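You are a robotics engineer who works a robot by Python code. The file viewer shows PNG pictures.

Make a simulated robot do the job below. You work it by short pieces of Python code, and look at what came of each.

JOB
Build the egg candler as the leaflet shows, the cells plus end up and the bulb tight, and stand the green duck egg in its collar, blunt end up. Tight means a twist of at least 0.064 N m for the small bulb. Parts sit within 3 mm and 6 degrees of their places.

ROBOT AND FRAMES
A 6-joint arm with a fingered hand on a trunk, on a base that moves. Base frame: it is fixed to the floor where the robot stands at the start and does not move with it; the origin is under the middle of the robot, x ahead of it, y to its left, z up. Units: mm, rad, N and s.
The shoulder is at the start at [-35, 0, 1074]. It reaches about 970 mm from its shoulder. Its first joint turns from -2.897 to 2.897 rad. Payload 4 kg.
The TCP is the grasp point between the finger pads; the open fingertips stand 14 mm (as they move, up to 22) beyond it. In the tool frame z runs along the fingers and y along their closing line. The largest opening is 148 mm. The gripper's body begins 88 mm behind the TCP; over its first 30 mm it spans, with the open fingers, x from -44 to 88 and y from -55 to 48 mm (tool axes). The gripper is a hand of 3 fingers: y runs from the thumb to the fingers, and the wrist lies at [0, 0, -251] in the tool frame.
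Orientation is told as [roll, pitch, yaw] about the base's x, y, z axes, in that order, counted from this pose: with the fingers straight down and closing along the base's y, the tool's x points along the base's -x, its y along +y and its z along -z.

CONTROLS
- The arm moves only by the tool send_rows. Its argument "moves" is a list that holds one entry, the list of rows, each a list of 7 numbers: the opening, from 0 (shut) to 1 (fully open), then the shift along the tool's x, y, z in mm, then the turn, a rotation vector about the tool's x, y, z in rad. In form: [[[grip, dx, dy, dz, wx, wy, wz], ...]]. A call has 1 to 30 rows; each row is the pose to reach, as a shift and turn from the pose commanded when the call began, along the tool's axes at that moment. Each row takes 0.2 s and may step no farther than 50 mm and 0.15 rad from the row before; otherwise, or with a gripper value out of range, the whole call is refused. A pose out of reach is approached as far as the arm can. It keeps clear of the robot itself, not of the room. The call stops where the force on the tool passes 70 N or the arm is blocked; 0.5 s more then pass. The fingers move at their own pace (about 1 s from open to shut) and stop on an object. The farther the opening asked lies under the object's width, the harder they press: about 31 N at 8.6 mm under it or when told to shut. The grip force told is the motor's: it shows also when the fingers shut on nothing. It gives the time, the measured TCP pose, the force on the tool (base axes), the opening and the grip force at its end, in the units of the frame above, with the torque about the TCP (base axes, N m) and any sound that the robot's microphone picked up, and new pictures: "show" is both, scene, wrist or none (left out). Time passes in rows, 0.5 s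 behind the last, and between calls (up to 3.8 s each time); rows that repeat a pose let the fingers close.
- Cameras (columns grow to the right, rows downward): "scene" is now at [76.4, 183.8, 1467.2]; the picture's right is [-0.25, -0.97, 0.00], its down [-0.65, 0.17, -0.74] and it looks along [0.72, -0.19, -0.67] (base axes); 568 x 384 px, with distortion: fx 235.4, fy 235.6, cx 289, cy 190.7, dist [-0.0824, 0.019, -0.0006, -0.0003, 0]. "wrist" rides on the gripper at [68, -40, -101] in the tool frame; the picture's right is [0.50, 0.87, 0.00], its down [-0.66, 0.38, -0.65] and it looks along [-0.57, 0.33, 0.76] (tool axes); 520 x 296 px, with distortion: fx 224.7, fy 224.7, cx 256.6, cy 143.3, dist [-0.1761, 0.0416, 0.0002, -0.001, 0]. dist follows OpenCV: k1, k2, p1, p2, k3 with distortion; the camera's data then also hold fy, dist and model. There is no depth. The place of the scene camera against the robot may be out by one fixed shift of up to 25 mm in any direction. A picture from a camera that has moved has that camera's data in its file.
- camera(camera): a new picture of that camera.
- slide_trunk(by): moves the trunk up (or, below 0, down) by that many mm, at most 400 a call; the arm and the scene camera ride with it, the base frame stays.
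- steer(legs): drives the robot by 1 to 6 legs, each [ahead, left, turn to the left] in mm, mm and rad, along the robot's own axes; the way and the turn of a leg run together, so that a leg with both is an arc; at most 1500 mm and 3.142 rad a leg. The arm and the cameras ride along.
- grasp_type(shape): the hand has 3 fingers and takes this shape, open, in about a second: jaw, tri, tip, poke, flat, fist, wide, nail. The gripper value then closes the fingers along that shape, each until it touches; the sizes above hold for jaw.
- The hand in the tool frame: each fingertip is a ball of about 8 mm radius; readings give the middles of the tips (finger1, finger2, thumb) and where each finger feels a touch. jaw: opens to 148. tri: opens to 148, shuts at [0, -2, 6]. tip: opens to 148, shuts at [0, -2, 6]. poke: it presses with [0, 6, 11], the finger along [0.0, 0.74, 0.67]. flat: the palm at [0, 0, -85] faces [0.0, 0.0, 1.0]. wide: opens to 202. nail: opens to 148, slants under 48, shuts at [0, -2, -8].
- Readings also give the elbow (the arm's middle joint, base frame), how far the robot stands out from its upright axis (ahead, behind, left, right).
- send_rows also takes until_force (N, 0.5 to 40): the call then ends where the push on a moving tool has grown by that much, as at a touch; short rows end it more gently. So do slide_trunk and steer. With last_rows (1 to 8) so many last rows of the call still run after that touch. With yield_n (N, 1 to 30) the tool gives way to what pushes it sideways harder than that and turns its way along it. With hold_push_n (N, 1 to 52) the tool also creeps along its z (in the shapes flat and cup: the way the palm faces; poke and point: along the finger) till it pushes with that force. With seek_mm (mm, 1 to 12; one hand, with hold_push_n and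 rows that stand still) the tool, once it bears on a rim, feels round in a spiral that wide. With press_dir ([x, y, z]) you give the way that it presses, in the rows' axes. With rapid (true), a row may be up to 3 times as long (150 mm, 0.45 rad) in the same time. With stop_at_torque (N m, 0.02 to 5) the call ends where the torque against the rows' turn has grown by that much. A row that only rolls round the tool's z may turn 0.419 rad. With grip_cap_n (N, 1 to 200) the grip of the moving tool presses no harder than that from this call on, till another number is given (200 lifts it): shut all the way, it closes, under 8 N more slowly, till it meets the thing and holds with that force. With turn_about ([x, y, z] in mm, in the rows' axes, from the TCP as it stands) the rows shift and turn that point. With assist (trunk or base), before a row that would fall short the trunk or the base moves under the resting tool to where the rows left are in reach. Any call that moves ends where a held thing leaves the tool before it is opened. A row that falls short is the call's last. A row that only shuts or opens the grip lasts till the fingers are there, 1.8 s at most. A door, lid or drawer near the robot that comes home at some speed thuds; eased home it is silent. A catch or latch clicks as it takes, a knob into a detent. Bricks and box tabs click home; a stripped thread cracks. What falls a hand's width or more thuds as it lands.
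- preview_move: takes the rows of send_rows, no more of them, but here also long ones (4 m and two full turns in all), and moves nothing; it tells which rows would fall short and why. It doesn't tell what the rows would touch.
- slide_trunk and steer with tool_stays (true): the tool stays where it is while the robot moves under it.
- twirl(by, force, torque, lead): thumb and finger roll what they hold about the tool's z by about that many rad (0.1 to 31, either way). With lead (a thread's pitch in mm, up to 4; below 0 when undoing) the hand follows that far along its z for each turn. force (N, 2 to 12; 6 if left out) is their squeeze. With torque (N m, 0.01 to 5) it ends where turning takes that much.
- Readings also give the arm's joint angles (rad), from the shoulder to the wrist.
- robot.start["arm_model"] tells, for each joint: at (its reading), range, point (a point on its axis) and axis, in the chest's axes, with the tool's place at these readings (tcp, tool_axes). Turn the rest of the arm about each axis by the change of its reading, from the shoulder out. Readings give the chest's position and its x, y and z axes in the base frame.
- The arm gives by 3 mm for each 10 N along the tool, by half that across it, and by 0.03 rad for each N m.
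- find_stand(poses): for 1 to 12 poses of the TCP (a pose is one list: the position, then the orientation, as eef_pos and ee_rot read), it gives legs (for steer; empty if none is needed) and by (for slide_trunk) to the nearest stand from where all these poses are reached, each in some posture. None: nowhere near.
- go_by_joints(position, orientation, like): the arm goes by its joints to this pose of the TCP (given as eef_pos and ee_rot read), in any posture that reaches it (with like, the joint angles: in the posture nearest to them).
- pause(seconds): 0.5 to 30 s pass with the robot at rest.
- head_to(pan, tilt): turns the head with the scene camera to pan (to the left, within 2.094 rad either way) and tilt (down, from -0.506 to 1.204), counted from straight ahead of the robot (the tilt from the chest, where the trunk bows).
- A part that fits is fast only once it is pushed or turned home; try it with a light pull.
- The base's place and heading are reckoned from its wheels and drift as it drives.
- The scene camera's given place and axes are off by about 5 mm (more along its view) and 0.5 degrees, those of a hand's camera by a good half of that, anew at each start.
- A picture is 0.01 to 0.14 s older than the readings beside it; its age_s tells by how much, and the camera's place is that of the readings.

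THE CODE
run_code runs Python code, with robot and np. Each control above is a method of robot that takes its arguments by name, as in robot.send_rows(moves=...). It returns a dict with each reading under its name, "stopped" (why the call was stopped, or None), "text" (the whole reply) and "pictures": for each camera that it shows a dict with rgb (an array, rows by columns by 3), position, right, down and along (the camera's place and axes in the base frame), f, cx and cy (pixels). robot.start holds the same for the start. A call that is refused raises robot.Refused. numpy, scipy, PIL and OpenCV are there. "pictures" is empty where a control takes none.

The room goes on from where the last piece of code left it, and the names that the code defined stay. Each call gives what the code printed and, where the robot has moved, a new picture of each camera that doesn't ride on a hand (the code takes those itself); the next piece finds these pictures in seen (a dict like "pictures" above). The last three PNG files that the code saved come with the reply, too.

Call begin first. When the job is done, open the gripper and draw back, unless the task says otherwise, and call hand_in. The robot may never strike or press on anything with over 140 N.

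Request:
begin()

```text
The code runs in /workdir/runs/start0.
time_s: 0.0
eef_pos: [195.6, -363.5, 1112.1]
ee_rot: [-0.002, 0.001, 0.001]
wrist_force: [-0.3, 0.1, -0.3]
moment: [0.02, -0.01, 0.01]
width: 147.8
gripper_force: 0.1
shape: jaw
fingertips: [[70.7, 41.3, 6.6], [-71.3, 40.8, 6.1], [-0.4, -81.9, 5.6]]
joint angles: [1.115, 0.061, 0.0, 1.759, 0.159, 1.25, -2.731]
elbow: [50.6, -56.4, 1435.2]
trunk travel left (down, up): [-227.0, 90.0]
robot x, y, heading: [-1.5, 3.7, -0.0]
stands out: [278.0, 302.0, 353.0, 455.0]
chest position: [-63.6, -1.5, 1078.5]
chest axes: [[0.9858, 0.0, -0.1678], [0.0, 1.0, 0.0], [0.1678, 0.0, 0.9858]]
head pan, tilt: [-0.253, 0.731]
at 0 s; pictures: scene
```

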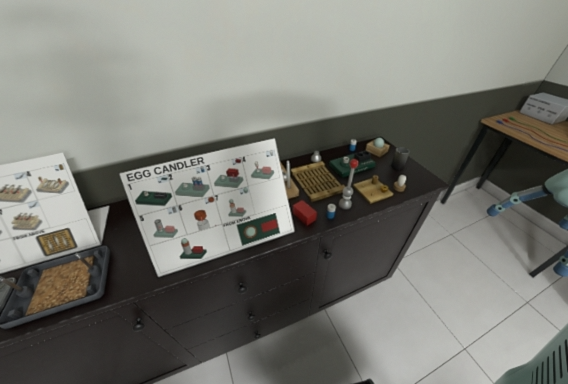

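```python
import json, cv2
from PIL import Image
for k,v in robot.start.items():
    if k not in ('pictures','text'): print(k, v)
for k,p in robot.start['pictures'].items():
    print(k, {a:b for a,b in p.items() if a!='rgb'})
def save(p,name,scale=2,crop=None):
    im = p['rgb'] if isinstance(p,dict) else p
    if crop is not None:
        im = im[crop[1]:crop[3],crop[0]:crop[2]]
    im = cv2.resize(im,None,fx=scale,fy=scale,interpolation=cv2.INTER_CUBIC)
    Image.fromarray(im).save(name)
save(robot.start['pictures']['scene'],'a.png',4,(100,100,460,300))
r=robot.camera(camera='wrist'); print(r.keys()); save(r['pictures']['wrist'],'b.png',2)
print({a:b for a,b in r['pictures']['wrist'].items() if a!='rgb'})
```

```text
stopped None
time_s 0.0
eef_pos [195.6, -363.5, 1112.1]
ee_rot [-0.002, 0.001, 0.001]
wrist_force [-0.3, 0.1, -0.3]
moment [0.02, -0.01, 0.01]
width 147.8
gripper_force 0.1
shape jaw
fingertips [[70.7, 41.3, 6.6], [-71.3, 40.8, 6.1], [-0.4, -81.9, 5.6]]
joint angles [1.115, 0.061, 0.0, 1.759, 0.159, 1.25, -2.731]
elbow [50.6, -56.4, 1435.2]
trunk travel left (down, up) [-227.0, 90.0]
robot x, y, heading [-1.5, 3.7, -0.0]
stands out [278.0, 302.0, 353.0, 455.0]
chest position [-63.6, -1.5, 1078.5]
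chest axes [[0.9858, 0.0, -0.1678], [0.0, 1.0, 0.0], [0.1678, 0.0, 0.9858]]
head pan, tilt [-0.253, 0.731]
arm_model {'at': [1.11492, 0.06196, 0.0, 1.75947, 0.15952, 1.24913, -2.73092], 'range': [[-2.86234, 2.86234], [-1.46608, 2.05949], [0.0, 0.0], [0.03491, 2.56563], [-2.86234, 2.86234], [-2.00713, 2.00713], [-3.00197, 3.00197]], 'point': [[30.0, 0.0, -167.5], [30.0, 0.0, 0.0], [33.1, -6.2, 112.1], [56.9, -54.9, 371.3], [108.2, -159.5, 380.7], [208.4, -364.0, 322.5], [220.2, -364.0, 253.4]], 'axis': [[0.0, 0.0, -1.0], [0.8979, 0.4402, 0.0], [0.0, 0.0, 0.0], [0.8979, 0.4402, 0.0], [0.4264, -0.8699, -0.248], [0.9038, 0.3992, 0.1539], [0.1679, 0.0, -0.9858]], 'slides': [False, False, False, False, False, False, False], 'tcp': [250.5, -364.0, 75.3], 'tool_axes': [[-0.9858, 0.0, -0.1679], [0.0, 1.0, -0.0001], [0.1679, 0.0, -0.9858]]}
scene {'position': array([  76.4,  183.8, 1467.2]), 'right': array([-0.25  , -0.9683,  0.    ]), 'down': array([-0.647,  0.167, -0.744]), 'along': array([ 0.7204, -0.186 , -0.6682]), 'f': 235.4, 'cx': 289.0, 'cy': 190.7, 'fy': 235.6, 'dist': array([-0.0824,  0.019 , -0.0006, -0.0003,  0.    ]), 'model': 'radial', 'age_s': 0.041}
wrist {'position': array([ 127.1, -404.3, 1213.3]), 'right': array([-4.997e-01,  8.662e-01, -3.000e-04]), 'down': array([0.6556, 0.3786, 0.6533]), 'along': array([ 0.5659,  0.3263, -0.7571]), 'f': 224.7, 'cx': 256.6, 'cy': 143.3, 'fy': 224.7, 'dist': array([-0.1761,  0.0416,  0.0002, -0.001 ,  0.    ]), 'model': 'radial', 'age_s': 0.042}
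dict_keys(['stopped', 'text', 'taken', 'pictures'])
{'position': array([ 127.1, -404.3, 1213.3]), 'right': array([-4.997e-01,  8.662e-01, -3.000e-04]), 'down': array([0.6556, 0.3786, 0.6533]), 'along': array([ 0.5659,  0.3263, -0.7571]), 'f': 224.7, 'cx': 256.6, 'cy': 143.3, 'fy': 224.7, 'dist': array([-0.1761,  0.0416,  0.0002, -0.001 ,  0.    ]), 'model': 'radial', 'age_s': 0.042}
at 0 s; pictures: a.png, b.png
```

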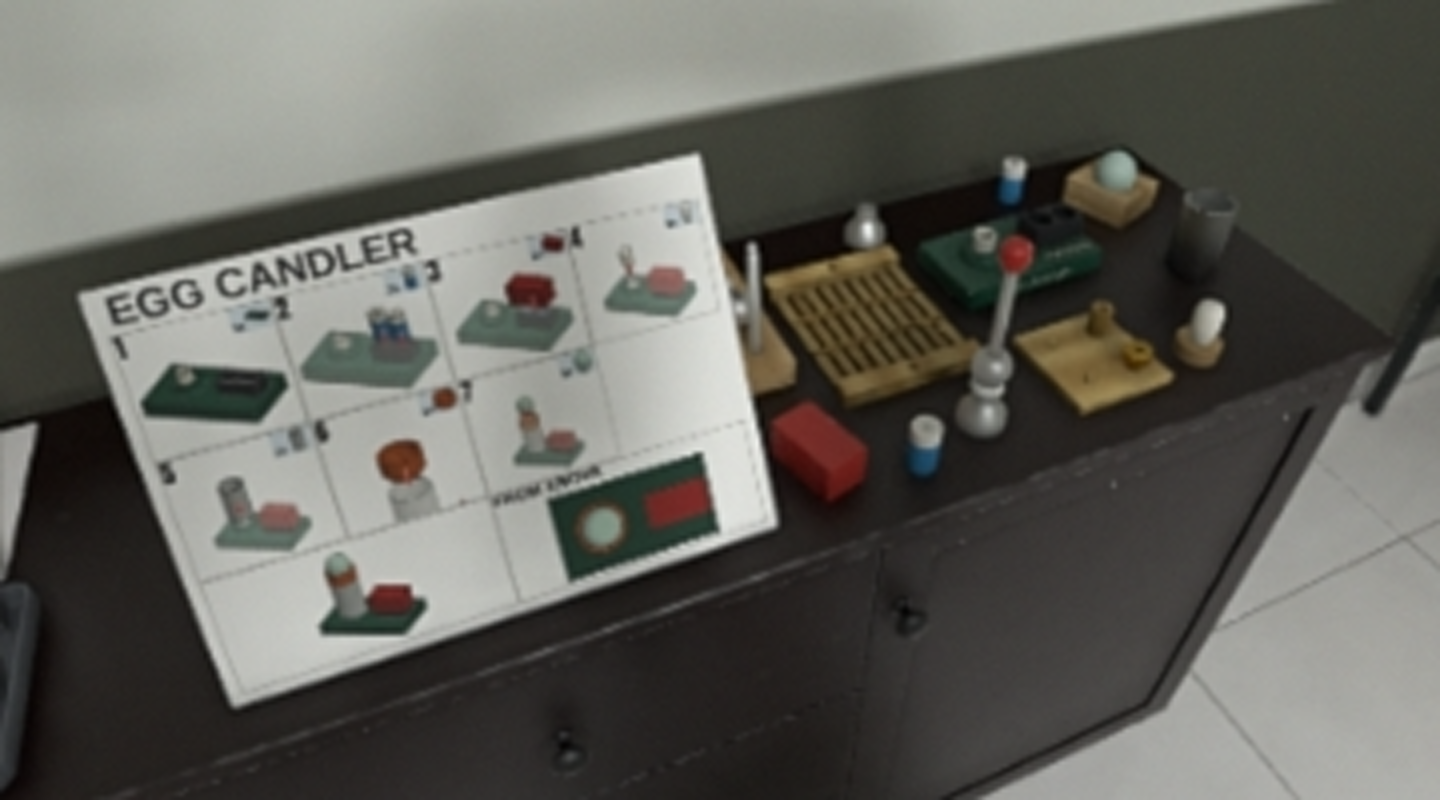

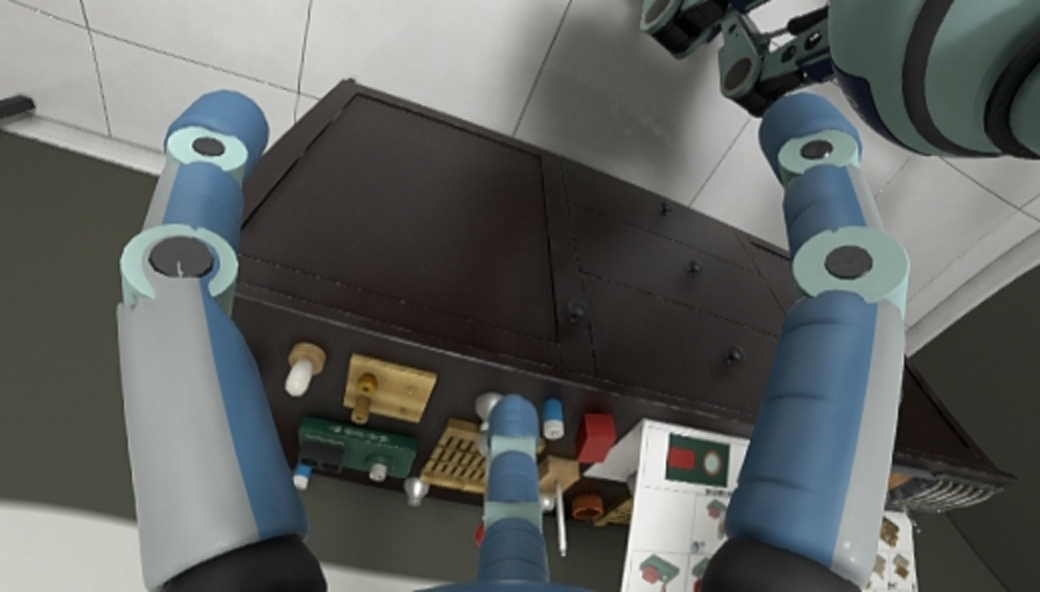

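```python
from scipy.spatial.transform import Rotation as Rot
def KD(p):
    return np.array([[p['f'],0,p['cx']],[0,p.get('fy',p['f']),p['cy']],[0,0,1.]]), np.array(p['dist'],float)
def Rc(p): return np.array([p['right'],p['down'],p['along']],float).T
def ray(p,u,v):
    K,D=KD(p)
    n=cv2.undistortPointsIter(np.array([[[u,v]]],float),K,D,None,None,(3,100,1e-9))[0,0]
    d=Rc(p)@np.array([n[0],n[1],1.]); return np.array(p['position'],float), d/np.linalg.norm(d)
def onz(p,u,v,z):
    o,d=ray(p,u,v); return o+d*(z-o[2])/d[2]
def proj(p,X):
    K,D=KD(p); X=np.atleast_2d(np.array(X,float))
    c=(X-p['position'])@Rc(p)
    return cv2.projectPoints(c,np.zeros(3),np.zeros(3),K,D)[0][:,0,:]
def tri(obs):
    A=np.zeros((3,3));b=np.zeros(3);rs=[]
    for p,u,v in obs:
        o,d=ray(p,u,v); M=np.eye(3)-np.outer(d,d);A+=M;b+=M@o;rs.append((o,M))
    X=np.linalg.solve(A,b); return X,[round(float(np.linalg.norm(M@(X-o))),1) for o,M in rs]
np.set_printoptions(precision=2,suppress=True,linewidth=150)
s0=robot.start['pictures']['scene']; w0=r['pictures']['wrist']
def S(x,y): return (s0,100+(x+.5)/4-.5,100+(y+.5)/4-.5)
def W(x,y): return (w0,(x+.5)/2-.5,(y+.5)/2-.5)
for n,a,b in [('cover',(820,450),(596,436)),('cell top',(927,428),(554,431)),('cell2 top',(1014,163),(301,484)),('socket',(985,237),(378,472)),('bulb',(1210,310),(296,387)),('board corner',(1087,410),(436,374)),('corner',(1390,340),(240,260)),('leaflet corner',(777,525),(644,421)),('knob',(905,618),(576,312))]:
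    print(n,tri([S(*a),W(*b)]))
for pt in [(1390,340),(600,630),(150,790)]:
    print(onz(*S(*pt),800))
```

```text
cover (array([587.05,  -2.91, 870.6 ]), [9.3, 9.3])
cell top (array([569.76, -90.52, 894.55]), [7.5, 7.5])
cell2 top (array([ 959.43, -360.6 ,  891.82]), [7.8, 7.8])
socket (array([ 821.2 , -258.54,  893.41]), [7.4, 7.4])
bulb (array([ 647.96, -420.27,  897.4 ]), [6.4, 6.4])
board corner (array([ 586.89, -261.77,  854.37]), [9.0, 9.0])
corner (array([ 511.72, -520.34,  905.91]), [40.1, 40.1])
leaflet corner (array([532.38,  49.6 , 856.85]), [6.4, 6.4])
knob (array([512.21, -71.85, 703.39]), [6.7, 6.7])
[ 655.89 -706.39  800.  ]
[515.02 202.71 800.  ]
[456.93 542.45 800.  ]
at 0 s; pictures: none, as the robot has not moved
```

```python
R0=np.diag([-1.,1,-1])
def RR(rpy): return Rot.from_euler('xyz',rpy).as_matrix()@R0
def rpy_of(R): return Rot.from_matrix(R@R0.T).as_euler('xyz')
st={'r':robot.start,'g':1.0}
def upd(r):
    if 'eef_pos' in r: st['r']=r
    return r
def pose(): return np.array(st['r']['eef_pos'],float),RR(st['r']['ee_rot'])
def brief(r=None):
    r=r or st['r']
    print('t',r.get('time_s'),'pos',r['eef_pos'],'rot',r['ee_rot'],'F',r['wrist_force'],'M',r['moment'],'w',r['width'],'gf',r['gripper_force'],'stop:',r['stopped'])
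    ex={k:v for k,v in r.items() if k not in robot.start and k not in('text','pictures')}
    if ex: print('   ',ex)
def mkrows(P,R,g,step=40,astep=0.13,p0=None,R0_=None):
    p,Rn=pose()
    d=Rn.T@(np.array(P,float)-p); w=Rot.from_matrix(Rn.T@R).as_rotvec()
    n=int(max(1,np.ceil(np.linalg.norm(d)/step),np.ceil(np.linalg.norm(w)/astep)))
    return [[g]+list(d*(i+1)/n)+list(w*(i+1)/n) for i in range(n)]
def move(P=None,R=None,g=None,step=40,astep=0.13,hold=0,quiet=False,**kw):
    p,Rn=pose()
    if P is None:P=p
    if R is None:R=Rn
    if g is None:g=st['g']
    st['g']=g
    while True:
        rows=mkrows(P,R,g,step,astep)
        last=len(rows)+hold<=30
        if last: rows=rows+[rows[-1]]*hold
        else: rows=rows[:min(30,len(rows)-1)]
        r=upd(robot.send_rows(moves=[[list(map(float,x)) for x in rows]],**kw))
        if last or r['stopped']: break
    if not quiet: brief(r)
    return r
def prev(P,R):
    p,Rn=pose()
    d=Rn.T@(np.array(P,float)-p); w=Rot.from_matrix(Rn.T@R).as_rotvec()
    r=robot.preview_move(moves=[[[float(x) for x in [st['g'],*d,*w]]]]); print(r['text'])
def cam(c='wrist'): return robot.camera(camera=c)['pictures'][c]
ims=[]
for sh in ['wide','flat','fist','tip']:
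    r=upd(robot.grasp_type(shape=sh)); ims.append(cam()['rgb']); print(sh,r['fingertips'],r['width'])
print(r['text'])
save(np.vstack([np.hstack(ims[:2]),np.hstack(ims[2:])]),'a.png',1)
for pt in [(235,708),(777,525)]: print(onz(*S(*pt),852))
```

```text
wide [[95.0, 55.3, -12.2], [-94.9, 54.5, -11.6], [0.7, -107.8, -13.0]] 200.7
flat [[16.6, 14.4, 15.1], [-17.8, 9.6, 14.7], [0.0, 28.5, -7.2]] 0.0
fist [[-17.8, -7.7, -20.3], [15.4, -16.8, -42.0], [-0.2, 36.7, -42.7]] 0.0
tip [[60.3, 32.7, 11.5], [-58.7, 29.3, 11.6], [-0.3, -72.2, 9.1]] 147.0
time_s: 3.6
eef_pos: [195.6, -363.5, 1112.0]
ee_rot: [-0.002, 0.001, 0.001]
wrist_force: [-0.3, 0.6, 0.5]
moment: [0.02, -0.02, -0.03]
width: 147.0
gripper_force: 0.0
shape: tip
fingertips: [[60.3, 32.7, 11.5], [-58.7, 29.3, 11.6], [-0.3, -72.2, 9.1]]
joint angles: [1.115, 0.061, 0.0, 1.759, 0.159, 1.25, -2.731]
elbow: [50.6, -56.4, 1435.2]
trunk travel left (down, up): [-227.0, 90.0]
robot x, y, heading: [-1.5, 3.7, -0.0]
stands out: [268.0, 302.0, 353.0, 448.0]
chest position: [-63.6, -1.5, 1078.5]
chest axes: [[0.9858, 0.0, -0.1678], [0.0, 1.0, 0.0], [0.1678, 0.0, 0.9858]]
head pan, tilt: [-0.253, 0.731]
[477.71 464.81 852.  ]
[544.    46.47 852.  ]
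at 4 s; pictures: scene, a.png
```

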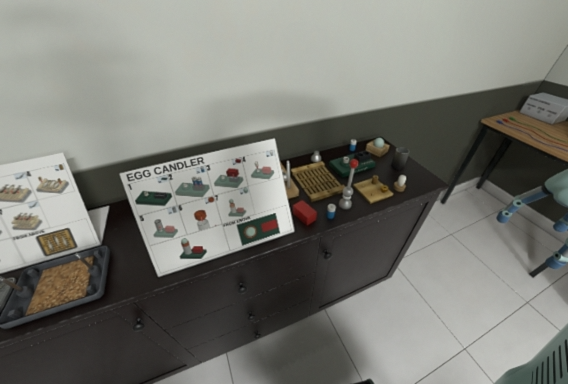

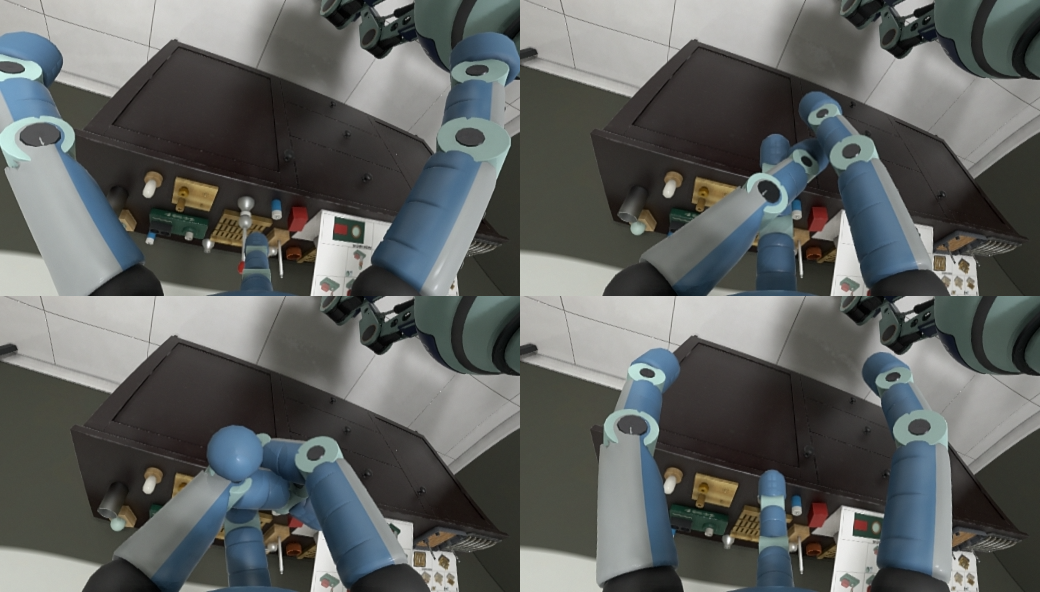

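```python
r=upd(robot.grasp_type(shape='wide'))
A=np.array([477.7,464.8,852]);B=np.array([544,46.5,852]); ex=(B-A)/np.linalg.norm(B-A)
for c,pt in [(A,(80,293)),(B,(700,155))]:
    o,d=ray(*S(*pt))
    for L in (280,300,320):
        b=(o-c)@d; disc=b*b-((o-c)@(o-c)-L*L)
        if disc>0: print(L,[ (o+d*t) for t in (-b-np.sqrt(disc),-b+np.sqrt(disc))])
CAMP=np.array([68,-40,-101.]); 
p,Rn=pose(); CR=Rn.T@Rc(w0); print(CR, Rn.T@(w0['position']-p))
def campose(C,look,yaw_extra=0,up=None):
    # tool pose so that wrist camera is at C, looks along 'look'; picture 'down' is towards 'up' 
    a=np.array(look,float);a/=np.linalg.norm(a)
    dn=np.array([0,0,1.]) if up is None else np.array(up,float)
    dn=dn-a*(a@dn);dn/=np.linalg.norm(dn)
    rt=np.cross(dn,a); Rw=np.array([rt,dn,a]).T
    R=Rot.from_matrix(Rw@CR.T).as_matrix()
    return np.array(C)-R@CAMP,R
P,R=campose([370,225,1180],[0.75,0.12,-0.6]); print(P,rpy_of(R)); prev(P,R)
```

```text
320 [array([ 556.72,  447.66, 1161.62]), array([ 706.  ,  529.67, 1066.64])]
320 [array([ 609.46,   84.53, 1162.92]), array([ 784.54,   51.92, 1062.98])]
[[ 0.5  -0.66 -0.57]
 [ 0.87  0.38  0.33]
 [-0.   -0.65  0.76]] [  68.64  -40.93 -101.05]
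[ 465.1   240.87 1095.56] [ 0.09 -0.16 -0.37]
every row is in reach
fingertips at the last pose, as now bent (base frame): [[395.0, 325.0, 1098.0], [570.0, 257.0, 1128.0], [425.0, 138.0, 1099.0]]
at 4 s; pictures: scene
```

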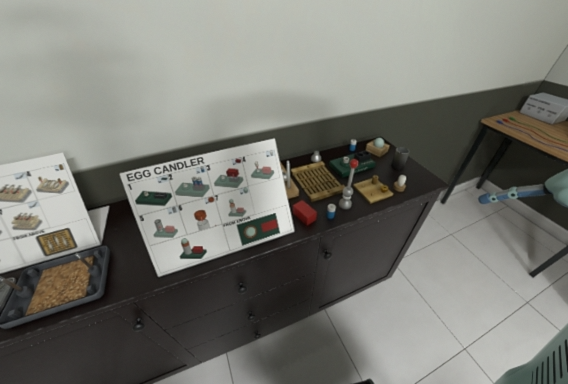

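```python
for c,pt in [(A,(80,293)),(B,(700,155))]:
    o,d=ray(*S(*pt)); t=(c-o)@ex/(d@ex); print(o+d*t, np.linalg.norm(o+d*t-c))
print(tri([S(704,455),W(668,434)]))
# height from equal width
for z in (1050,1080,1100,1120,1140):
    a=onz(*S(80,293),z);b=onz(*S(700,155),z);print(z,a,b,np.linalg.norm(a-b))
```

```text
[ 632.62  489.36 1113.32] 304.78586525724046
[ 689.68   69.59 1117.13] 303.39204872516746
(array([559.01, 100.73, 882.58]), [36.2, 36.2])
1050 [ 732.16  544.03 1050.  ] [ 807.27   47.69 1050.  ] 501.9953297101275
1080 [ 685.    518.13 1080.  ] [ 754.72   57.48 1080.  ] 465.89787071850765
1100 [ 653.57  500.86 1100.  ] [ 719.68   64.   1100.  ] 441.83289805742766
1120 [ 622.13  483.59 1120.  ] [ 684.64   70.53 1120.  ] 417.76792539634766
1140 [ 590.69  466.32 1140.  ] [ 649.61   77.05 1140.  ] 393.7029527352678
at 4 s; pictures: none, as the robot has not moved
```

```python
move([380,-100,1150],R)
move(P-[20,0,0],R)
w=cam(); 
def save180(p,name,scale=2,crop=None):
    im=p['rgb']
    if crop is not None: im=im[crop[1]:crop[3],crop[0]:crop[2]]
    save(im[::-1,::-1].copy(),name,scale)
save180(w,'a.png',3)
print(st['r']['joint angles'])
```

```text
t 6.9 pos [379.6, -100.0, 1149.3] rot [0.094, -0.162, -0.37] F [-0.8, -0.3, 0.0] M [0.0, -0.02, -0.02] w 201.8 gf 0.1 stop: None
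    {"joints allow a turn about the tool's z of": [4.538, -1.396]}
t 9.2 pos [445.7, 239.7, 1097.3] rot [0.092, -0.164, -0.37] F [-0.8, 0.5, -0.1] M [0.01, 0.04, -0.02] w 201.8 gf 0.1 stop: None
    {"joints allow a turn about the tool's z of": [3.491, -2.269]}
[-0.548, 0.171, 0.0, 1.583, -0.178, 1.075, -0.602]
at 9 s; pictures: scene, a.png
```

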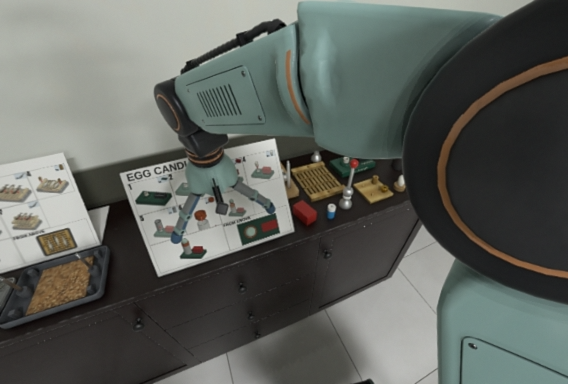

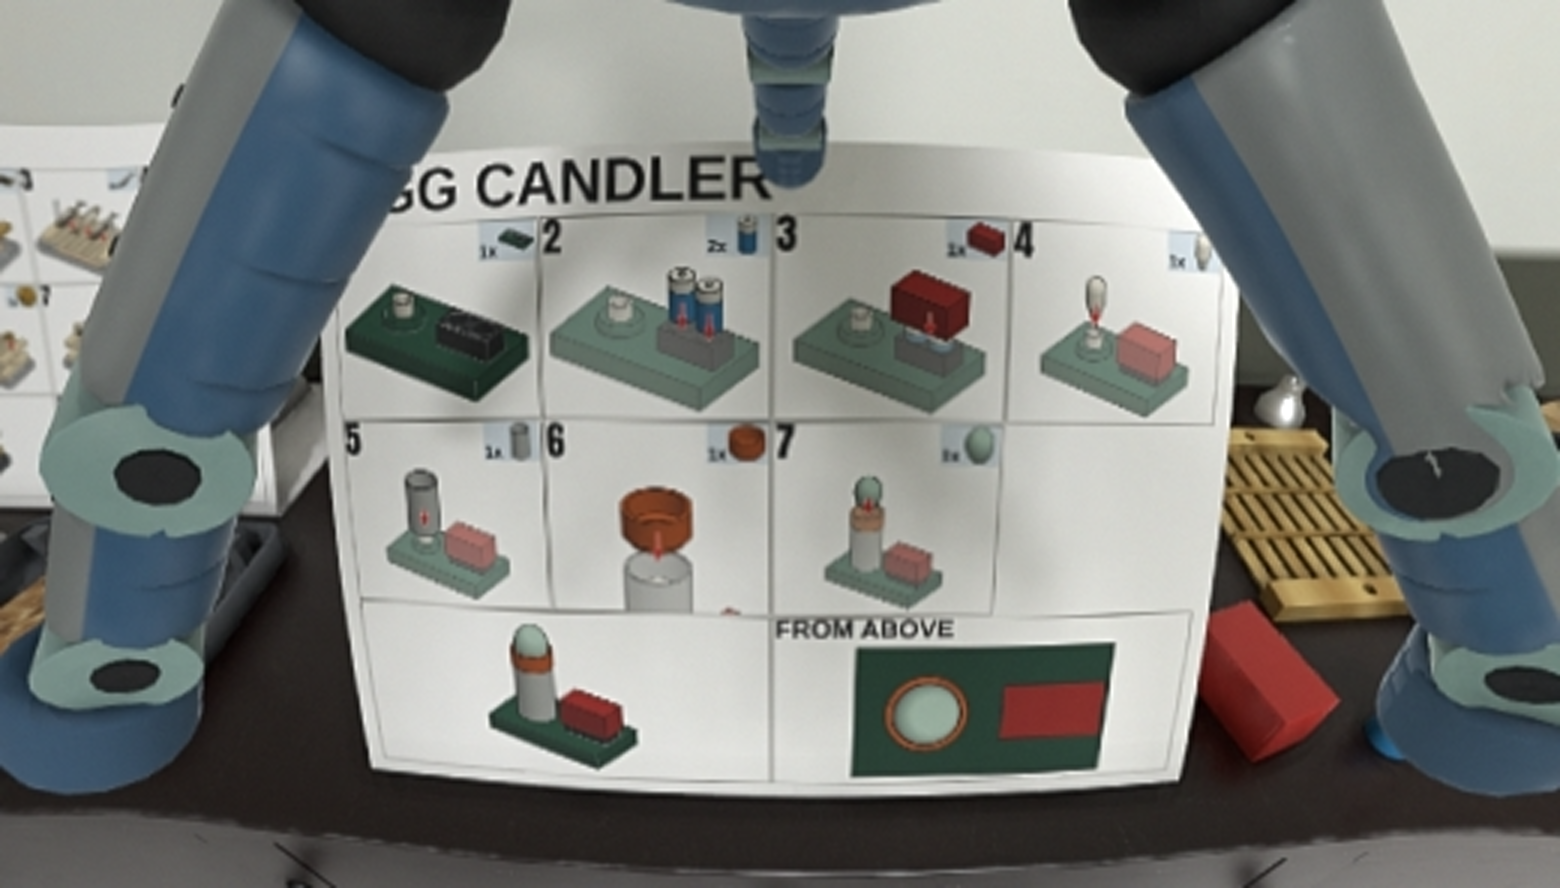

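```python
Lc=np.array([586,268,983.]); Ln=np.array([-0.856,-0.135,0.5]); Lup=np.cross(Ln,ex); Lup*=np.sign(Lup[2])
def leaf(p,name,box=(-215,-155,215,155),s=3.5):
    xs=np.arange(box[0],box[2],1/s); ys=np.arange(box[3],box[1],-1/s)
    X=Lc+xs[None,:,None]*ex+ys[:,None,None]*Lup
    uv=proj(p,X.reshape(-1,3)).reshape(len(ys),len(xs),2).astype(np.float32)
    Image.fromarray(cv2.remap(p['rgb'],uv[...,0],uv[...,1],cv2.INTER_CUBIC)).save(name)
out=[]
for i,(dx,dy) in enumerate([(-70,30),(110,30)]):
    C=Lc+ex*dx+Lup*dy+Ln*235
    P,R=campose(C,-Ln+[0,0,-0.15]); 
    tips=P+np.array(st['r']['fingertips'])@R.T; print((tips-Lc)@Ln)
    if min((tips-Lc)@Ln)>35:
        move(P,R); w=cam(); out.append(w); save180(w,'ab'[i]+'.png',4,(90,0,430,260))
```

```text
[158.46  35.46 158.54]
t 10.3 pos [487.7, 322.9, 1044.7] rot [0.112, -0.186, -0.384] F [0.4, -0.3, 0.6] M [0.0, 0.02, 0.0] w 201.8 gf 0.0 stop: None
    {"joints allow a turn about the tool's z of": [3.491, -2.443]}
[158.34  35.34 158.42]
t 11.8 pos [513.4, 146.4, 1043.5] rot [0.107, -0.185, -0.374] F [-1.0, 0.3, -0.2] M [0.02, -0.01, 0.01] w 201.8 gf 0.1 stop: None
    {"joints allow a turn about the tool's z of": [3.84, -2.094]}
at 12 s; pictures: scene, a.png, b.png
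```

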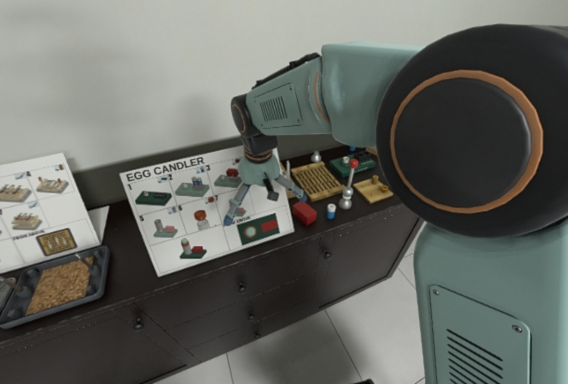

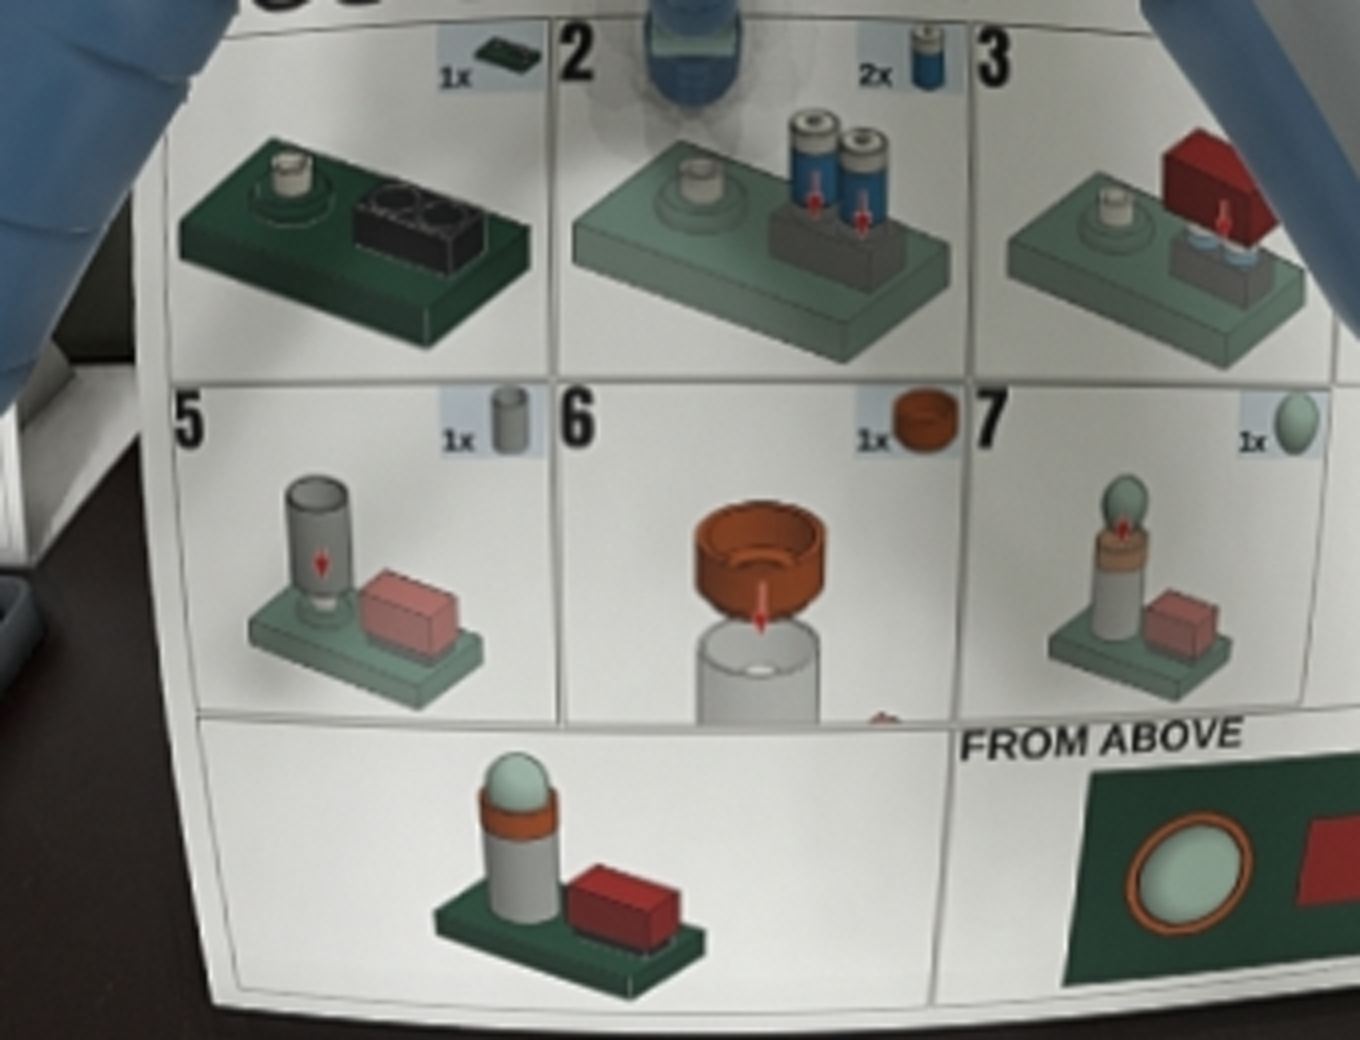

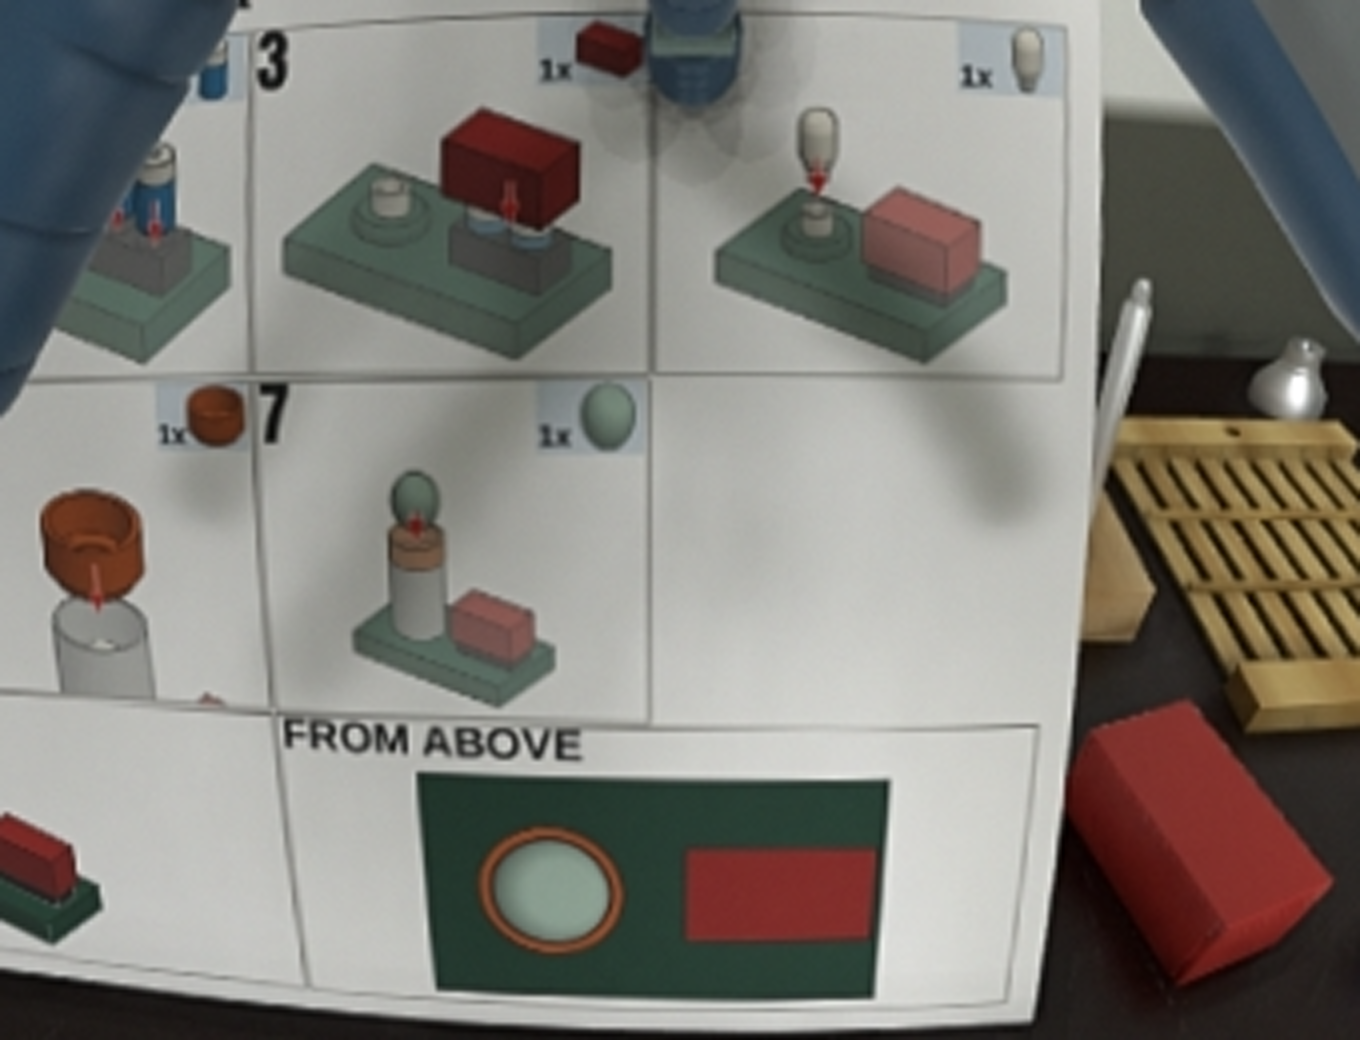

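```python
move([430,120,1150]); move([380,-150,1200],RR([0,0,-0.37]))
poses=[[960,-360,880,0,0,0],[590,0,870,0,0,0],[840,60,870,0,0,0],[940,-490,890,0,0,0],[650,-420,890,0,0,0],[830,-260,1080,0,0,0]]
r=robot.find_stand(poses=poses); print(r['text'])
r=upd(robot.head_to(pan=-0.9,tilt=1.0)); save(r['pictures']['scene'],'a.png',2)
```

```text
t 13.0 pos [430.8, 120.7, 1152.1] rot [0.105, -0.185, -0.374] F [-0.3, 0.1, 0.1] M [-0.01, 0.0, 0.01] w 201.8 gf 0.0 stop: None
    {"joints allow a turn about the tool's z of": [3.84, -2.094]}
t 14.9 pos [379.8, -149.7, 1198.5] rot [0.005, -0.001, -0.372] F [-0.6, -0.2, -0.4] M [0.0, 0.01, -0.01] w 201.8 gf 0.1 stop: None
    {"joints allow a turn about the tool's z of": [4.538, -1.396]}
legs: None
by: None
at 16 s; pictures: scene, a.png
```

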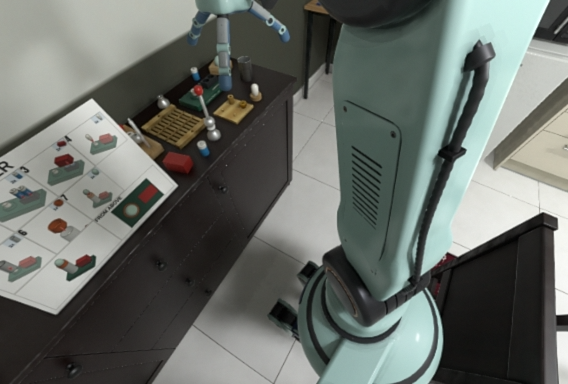

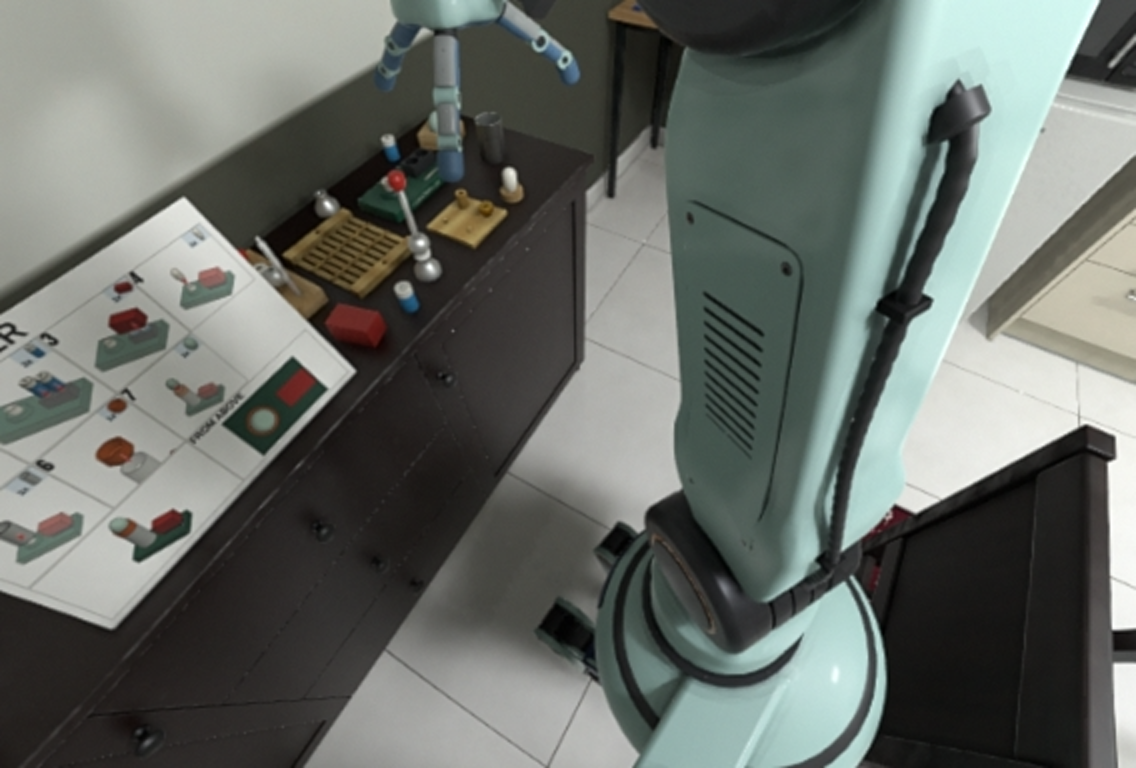

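```python
s1=r['pictures']['scene']
for z in (600,800,900): print(z,onz(s1,550,218,z),onz(s1,430,275,z),onz(s1,555,380,z))
print('floor edge',onz(s1,291,183,0),onz(s1,160,370,0))
for ps in ([0],[1],[2],[3],[0,1],[0,3,5],[0,1,2],[0,1,2,3],[1,2,5]):
    r=robot.find_stand(poses=[poses[i] for i in ps]); print(ps,r['text'].replace('\n',' '))
```

```text
600 [-599.07 -861.9   600.  ] [-253.97 -311.23  600.  ] [-675.86 -245.61  600.  ]
800 [-450.13 -622.97  800.  ] [-187.05 -203.18  800.  ] [-508.67 -153.15  800.  ]
900 [-375.66 -503.5   900.  ] [-153.59 -149.15  900.  ] [-425.07 -106.92  900.  ]
floor edge [ 630.76 -642.5     0.  ] [441.79 681.4    0.  ]
[0] legs: [[750.0, -900.0, 0.0]] by: 0.0
[1] legs: [[75.0, 0.0, 0.0]] by: 0.0
[2] legs: [[225.0, -75.0, 0.0]] by: 0.0
[3] legs: [[675.0, -900.0, 0.0]] by: 0.0
[0, 1] legs: [[300.0, -525.0, 0.0], [0.0, 0.0, -1.571]] by: 0.0
[0, 3, 5] legs: None by: None
[0, 1, 2] legs: None by: None
[0, 1, 2, 3] legs: None by: None
[1, 2, 5] legs: [[225.0, -150.0, 0.0], [0.0, 0.0, -1.047]] by: 0.0
at 16 s; pictures: scene
```

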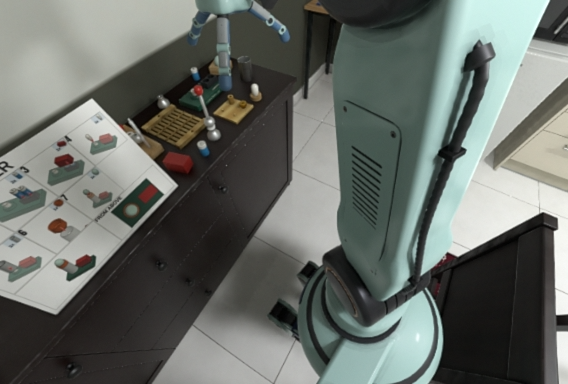

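```python
print(onz(s1,270,315,80),onz(s1,300,272,80))
r=move([60,-400,1200],RR([0,0,-0.9])); print(r['stands out'],r['joint angles'],r['elbow'])
for by in (-100,-100,200,80,-80):
    r=upd(robot.slide_trunk(by=by)); print(by,r['chest position'],r['chest axes'][0],r['stands out'],r['eef_pos'],r['trunk travel left (down, up)'],r['stopped'])
r=upd(robot.head_to(pan=-0.3,tilt=1.2)); save(r['pictures']['scene'],'a.png',2)
```

```text
[167.91 125.97  80.  ] [ 179.9  -149.59   80.  ]
t 18.9 pos [61.7, -399.5, 1200.4] rot [0.0, -0.001, -0.895] F [-0.3, 0.1, 0.1] M [-0.05, -0.01, 0.02] w 201.8 gf 0.0 stop: None
    {"joints allow a turn about the tool's z of": [5.061, -0.698]}
[260.0, 302.0, 343.0, 481.0] [1.492, 0.042, 0.0, 1.593, 0.169, 1.494, -2.182] [33.6, -52.8, 1439.3]
-100 [-65.9, -0.4, 983.8] [0.9788, 0.0, -0.2046] [260.0, 317.0, 343.0, 482.0] [61.7, -401.2, 1100.9] [-127.0, 190.0] None
-100 [-45.6, 0.6, 878.4] [0.9703, 0.0, -0.2419] [260.0, 311.0, 343.0, 482.0] [61.3, -401.2, 1001.4] [-27.0, 290.0] None
200 [-64.6, -0.3, 1077.5] [0.9858, 0.0, -0.1679] [260.0, 303.0, 343.0, 482.0] [60.7, -400.3, 1200.1] [-227.0, 90.0] None
80 [-42.1, -0.4, 1162.7] [0.9963, 0.0, -0.0857] [260.0, 260.0, 342.0, 482.0] [60.5, -400.0, 1278.5] [-307.0, 10.0] None
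-80 [-63.1, 0.0, 1078.8] [0.9858, 0.0, -0.168] [260.0, 301.0, 343.0, 482.0] [61.9, -400.6, 1203.1] [-227.0, 90.0] None
at 30 s; pictures: scene, a.png
```

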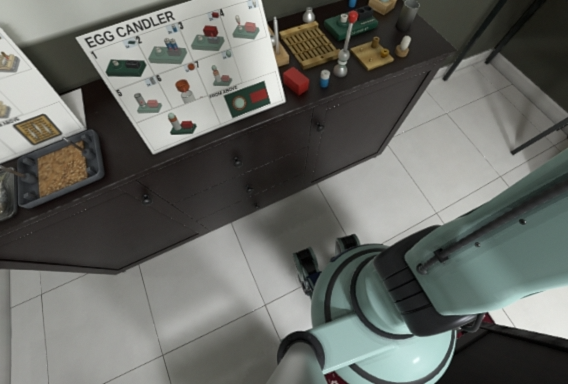

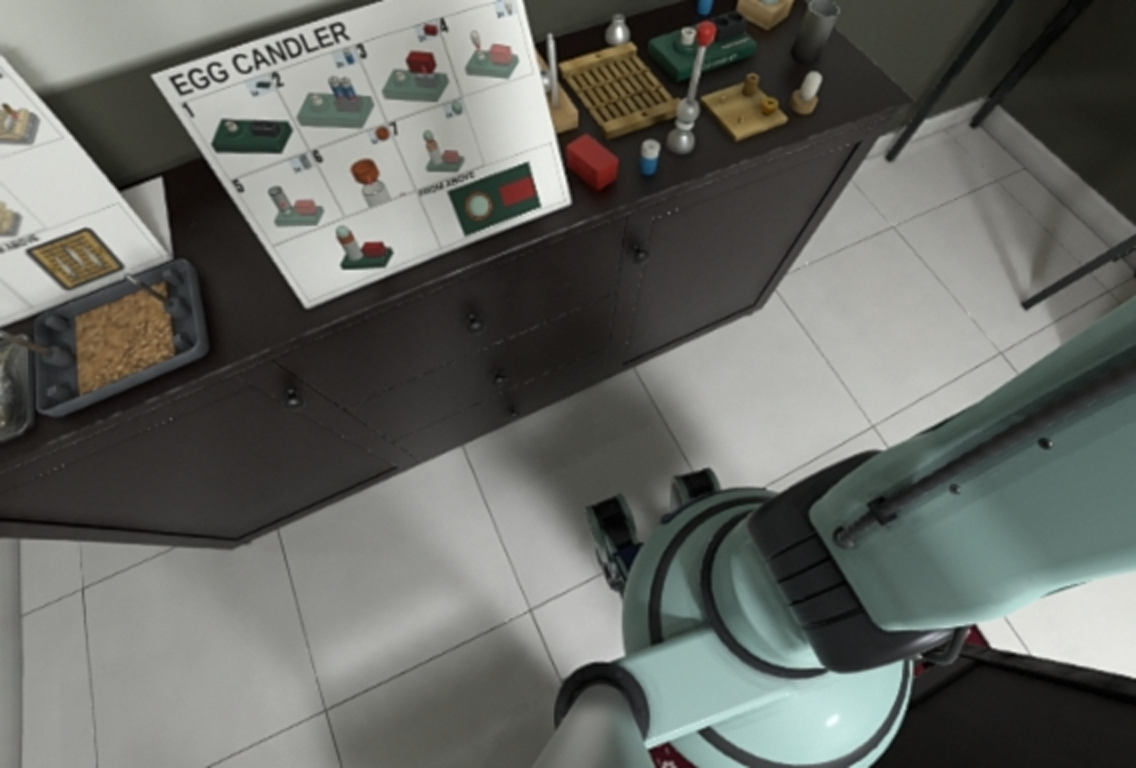

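```python
move([300,-200,1230],RR([0,0,-0.5]))
U=np.array([0.9877,0.1564,0]);V=np.array([-0.1564,0.9877,0])
r=upd(robot.steer(legs=[[130,0,0],[0,0,0.157]])); print(r['robot x, y, heading'],r['stopped'])
x,y,h=r['robot x, y, heading']; T=U*170+V*-400; d=T-np.array([x,y,0])
r=upd(robot.steer(legs=[[float(d@U),float(d@V),0]])); print(r['robot x, y, heading'],r['stopped']); brief()
r=upd(robot.head_to(pan=-0.3,tilt=0.85)); save(r['pictures']['scene'],'a.png',2)
w=cam(); save180(w,'b.png',3)
```

```text
t 31.9 pos [301.6, -200.4, 1228.6] rot [-0.005, -0.001, -0.503] F [0.4, 0.6, -0.5] M [0.01, 0.0, -0.04] w 201.8 gf 0.1 stop: None
    {"joints allow a turn about the tool's z of": [4.712, -1.222]}
[129.0, 1.7, 0.161] None
[234.3, -377.5, 0.159] None
t 37.7 pos [565.9, -526.7, 1229.9] rot [0.001, -0.004, -0.341] F [0.6, -0.2, -0.3] M [0.04, -0.03, -0.02] w 201.8 gf 0.0 stop: None
at 39 s; pictures: scene, a.png, b.png
```

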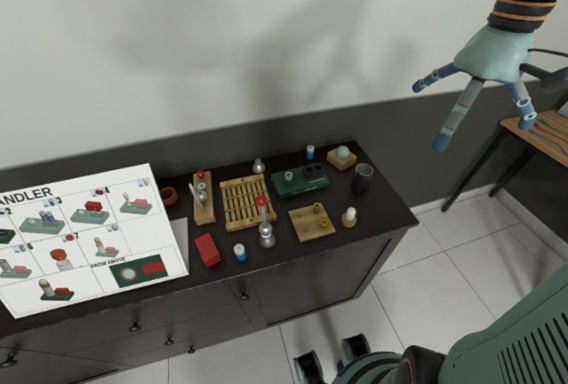

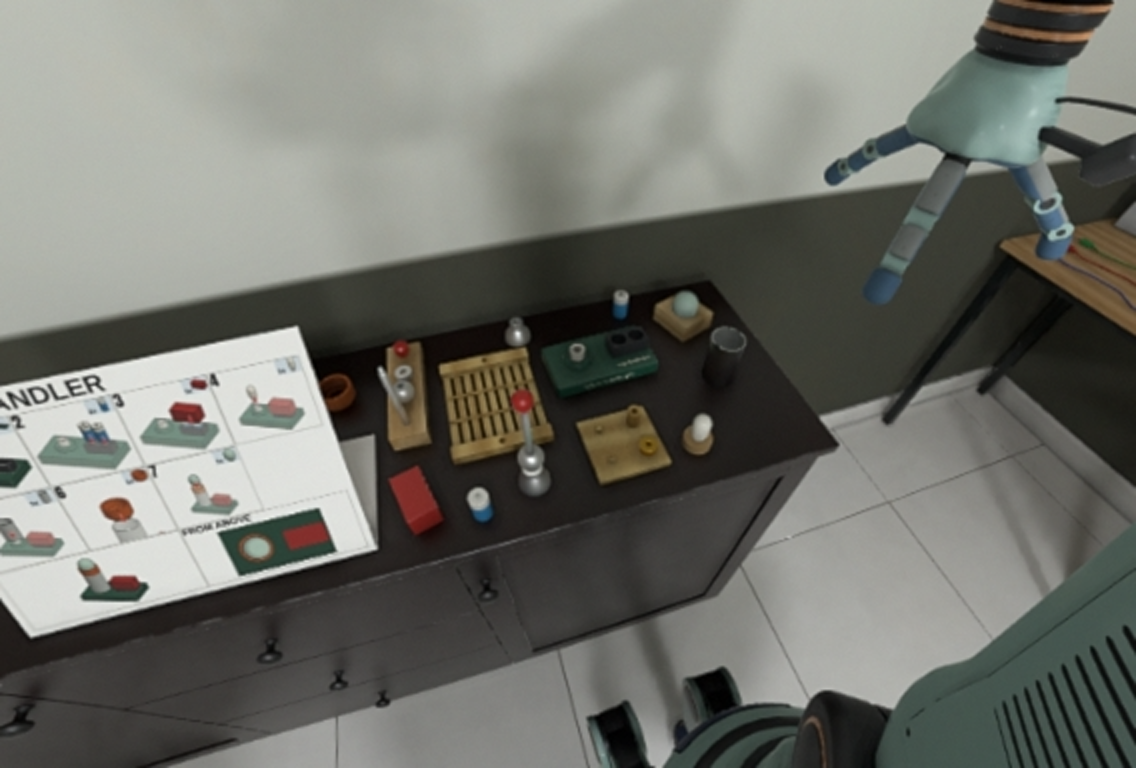

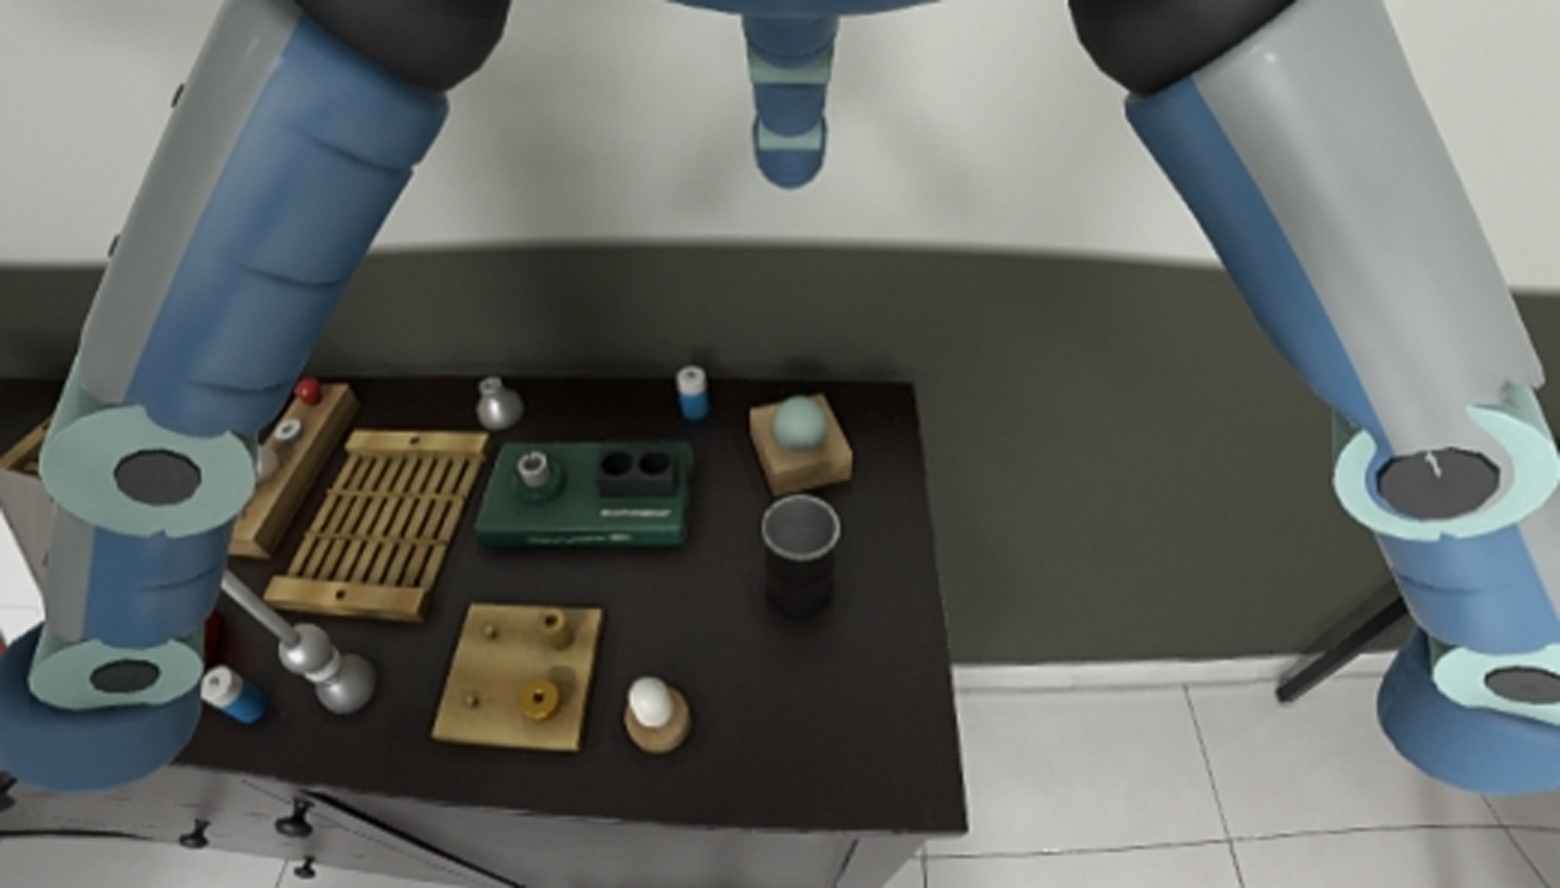

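```python
s2=r['pictures']['scene']; w2=w
def uv(X): X=np.array(X,float); return np.array([X@U,X@V,X[2]])
def xy(u,v,z): return U*u+V*v+np.array([0,0,z])
def S2(x,y): return (s2,(x+.5)/2-.5,(y+.5)/2-.5)
def Wr(p,x,y,s=3,crop=(0,0,520,296)): return (p,crop[2]-1-((x+.5)/s-.5),crop[3]-1-((y+.5)/s-.5))
for pt in [(718,597),(520,662),(340,715)]: print('floor',uv(onz(*S2(*pt),0)))
for pt in [(835,447),(500,548),(708,281),(400,338)]: print('top',uv(onz(*S2(*pt),850)))
for n,a,b in [('corner',(836,447),(967,831)),('corner back',(708,281),(914,383)),('cell1 top',(478,495),(219,682)),('cell2 top',(621,295),(690,375)),('socket',(577,347),(533,463)),('bulb',(703,420),(648,694)),('tube top',(728,339),(800,526)),('egg',(685,303),(800,423)),('knob',(487,591),(294,822)),('ball',(401,349),(307,391))]:
    X,e=tri([S2(*a),Wr(w2,*b)]);print(n,uv(X),e)
print(r['stands out'])
```

```text
floor [ 520.1  -747.54    0.  ]
floor [ 522.39 -144.5     0.  ]
floor [524.42 341.42   0.  ]
top [ 500.63 -724.35  850.  ]
top [ 496.9  -196.96  850.  ]
top [ 938.92 -726.37  850.  ]
top [947.87 -89.58 850.  ]
corner [ 490.37 -721.87  857.61] [6.8, 6.8]
corner back [ 940.79 -731.5   839.55] [6.7, 6.7]
cell1 top [ 541.44 -187.66  908.54] [6.8, 6.8]
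cell2 top [ 875.29 -502.89  903.22] [5.8, 5.8]
socket [ 755.88 -383.23  912.67] [7.7, 7.7]
bulb [ 560.41 -513.1   916.82] [7.7, 7.7]
tube top [ 677.74 -609.22  941.63] [7.0, 7.0]
egg [ 819.05 -608.16  901.56] [8.0, 8.0]
knob [ 480.74 -161.8   729.57] [7.2, 7.2]
ball [ 845.96 -104.03  906.77] [4.9, 4.9]
[424.0, 302.0, 353.0, 310.0]
at 39 s; pictures: none, as the robot has not moved
```

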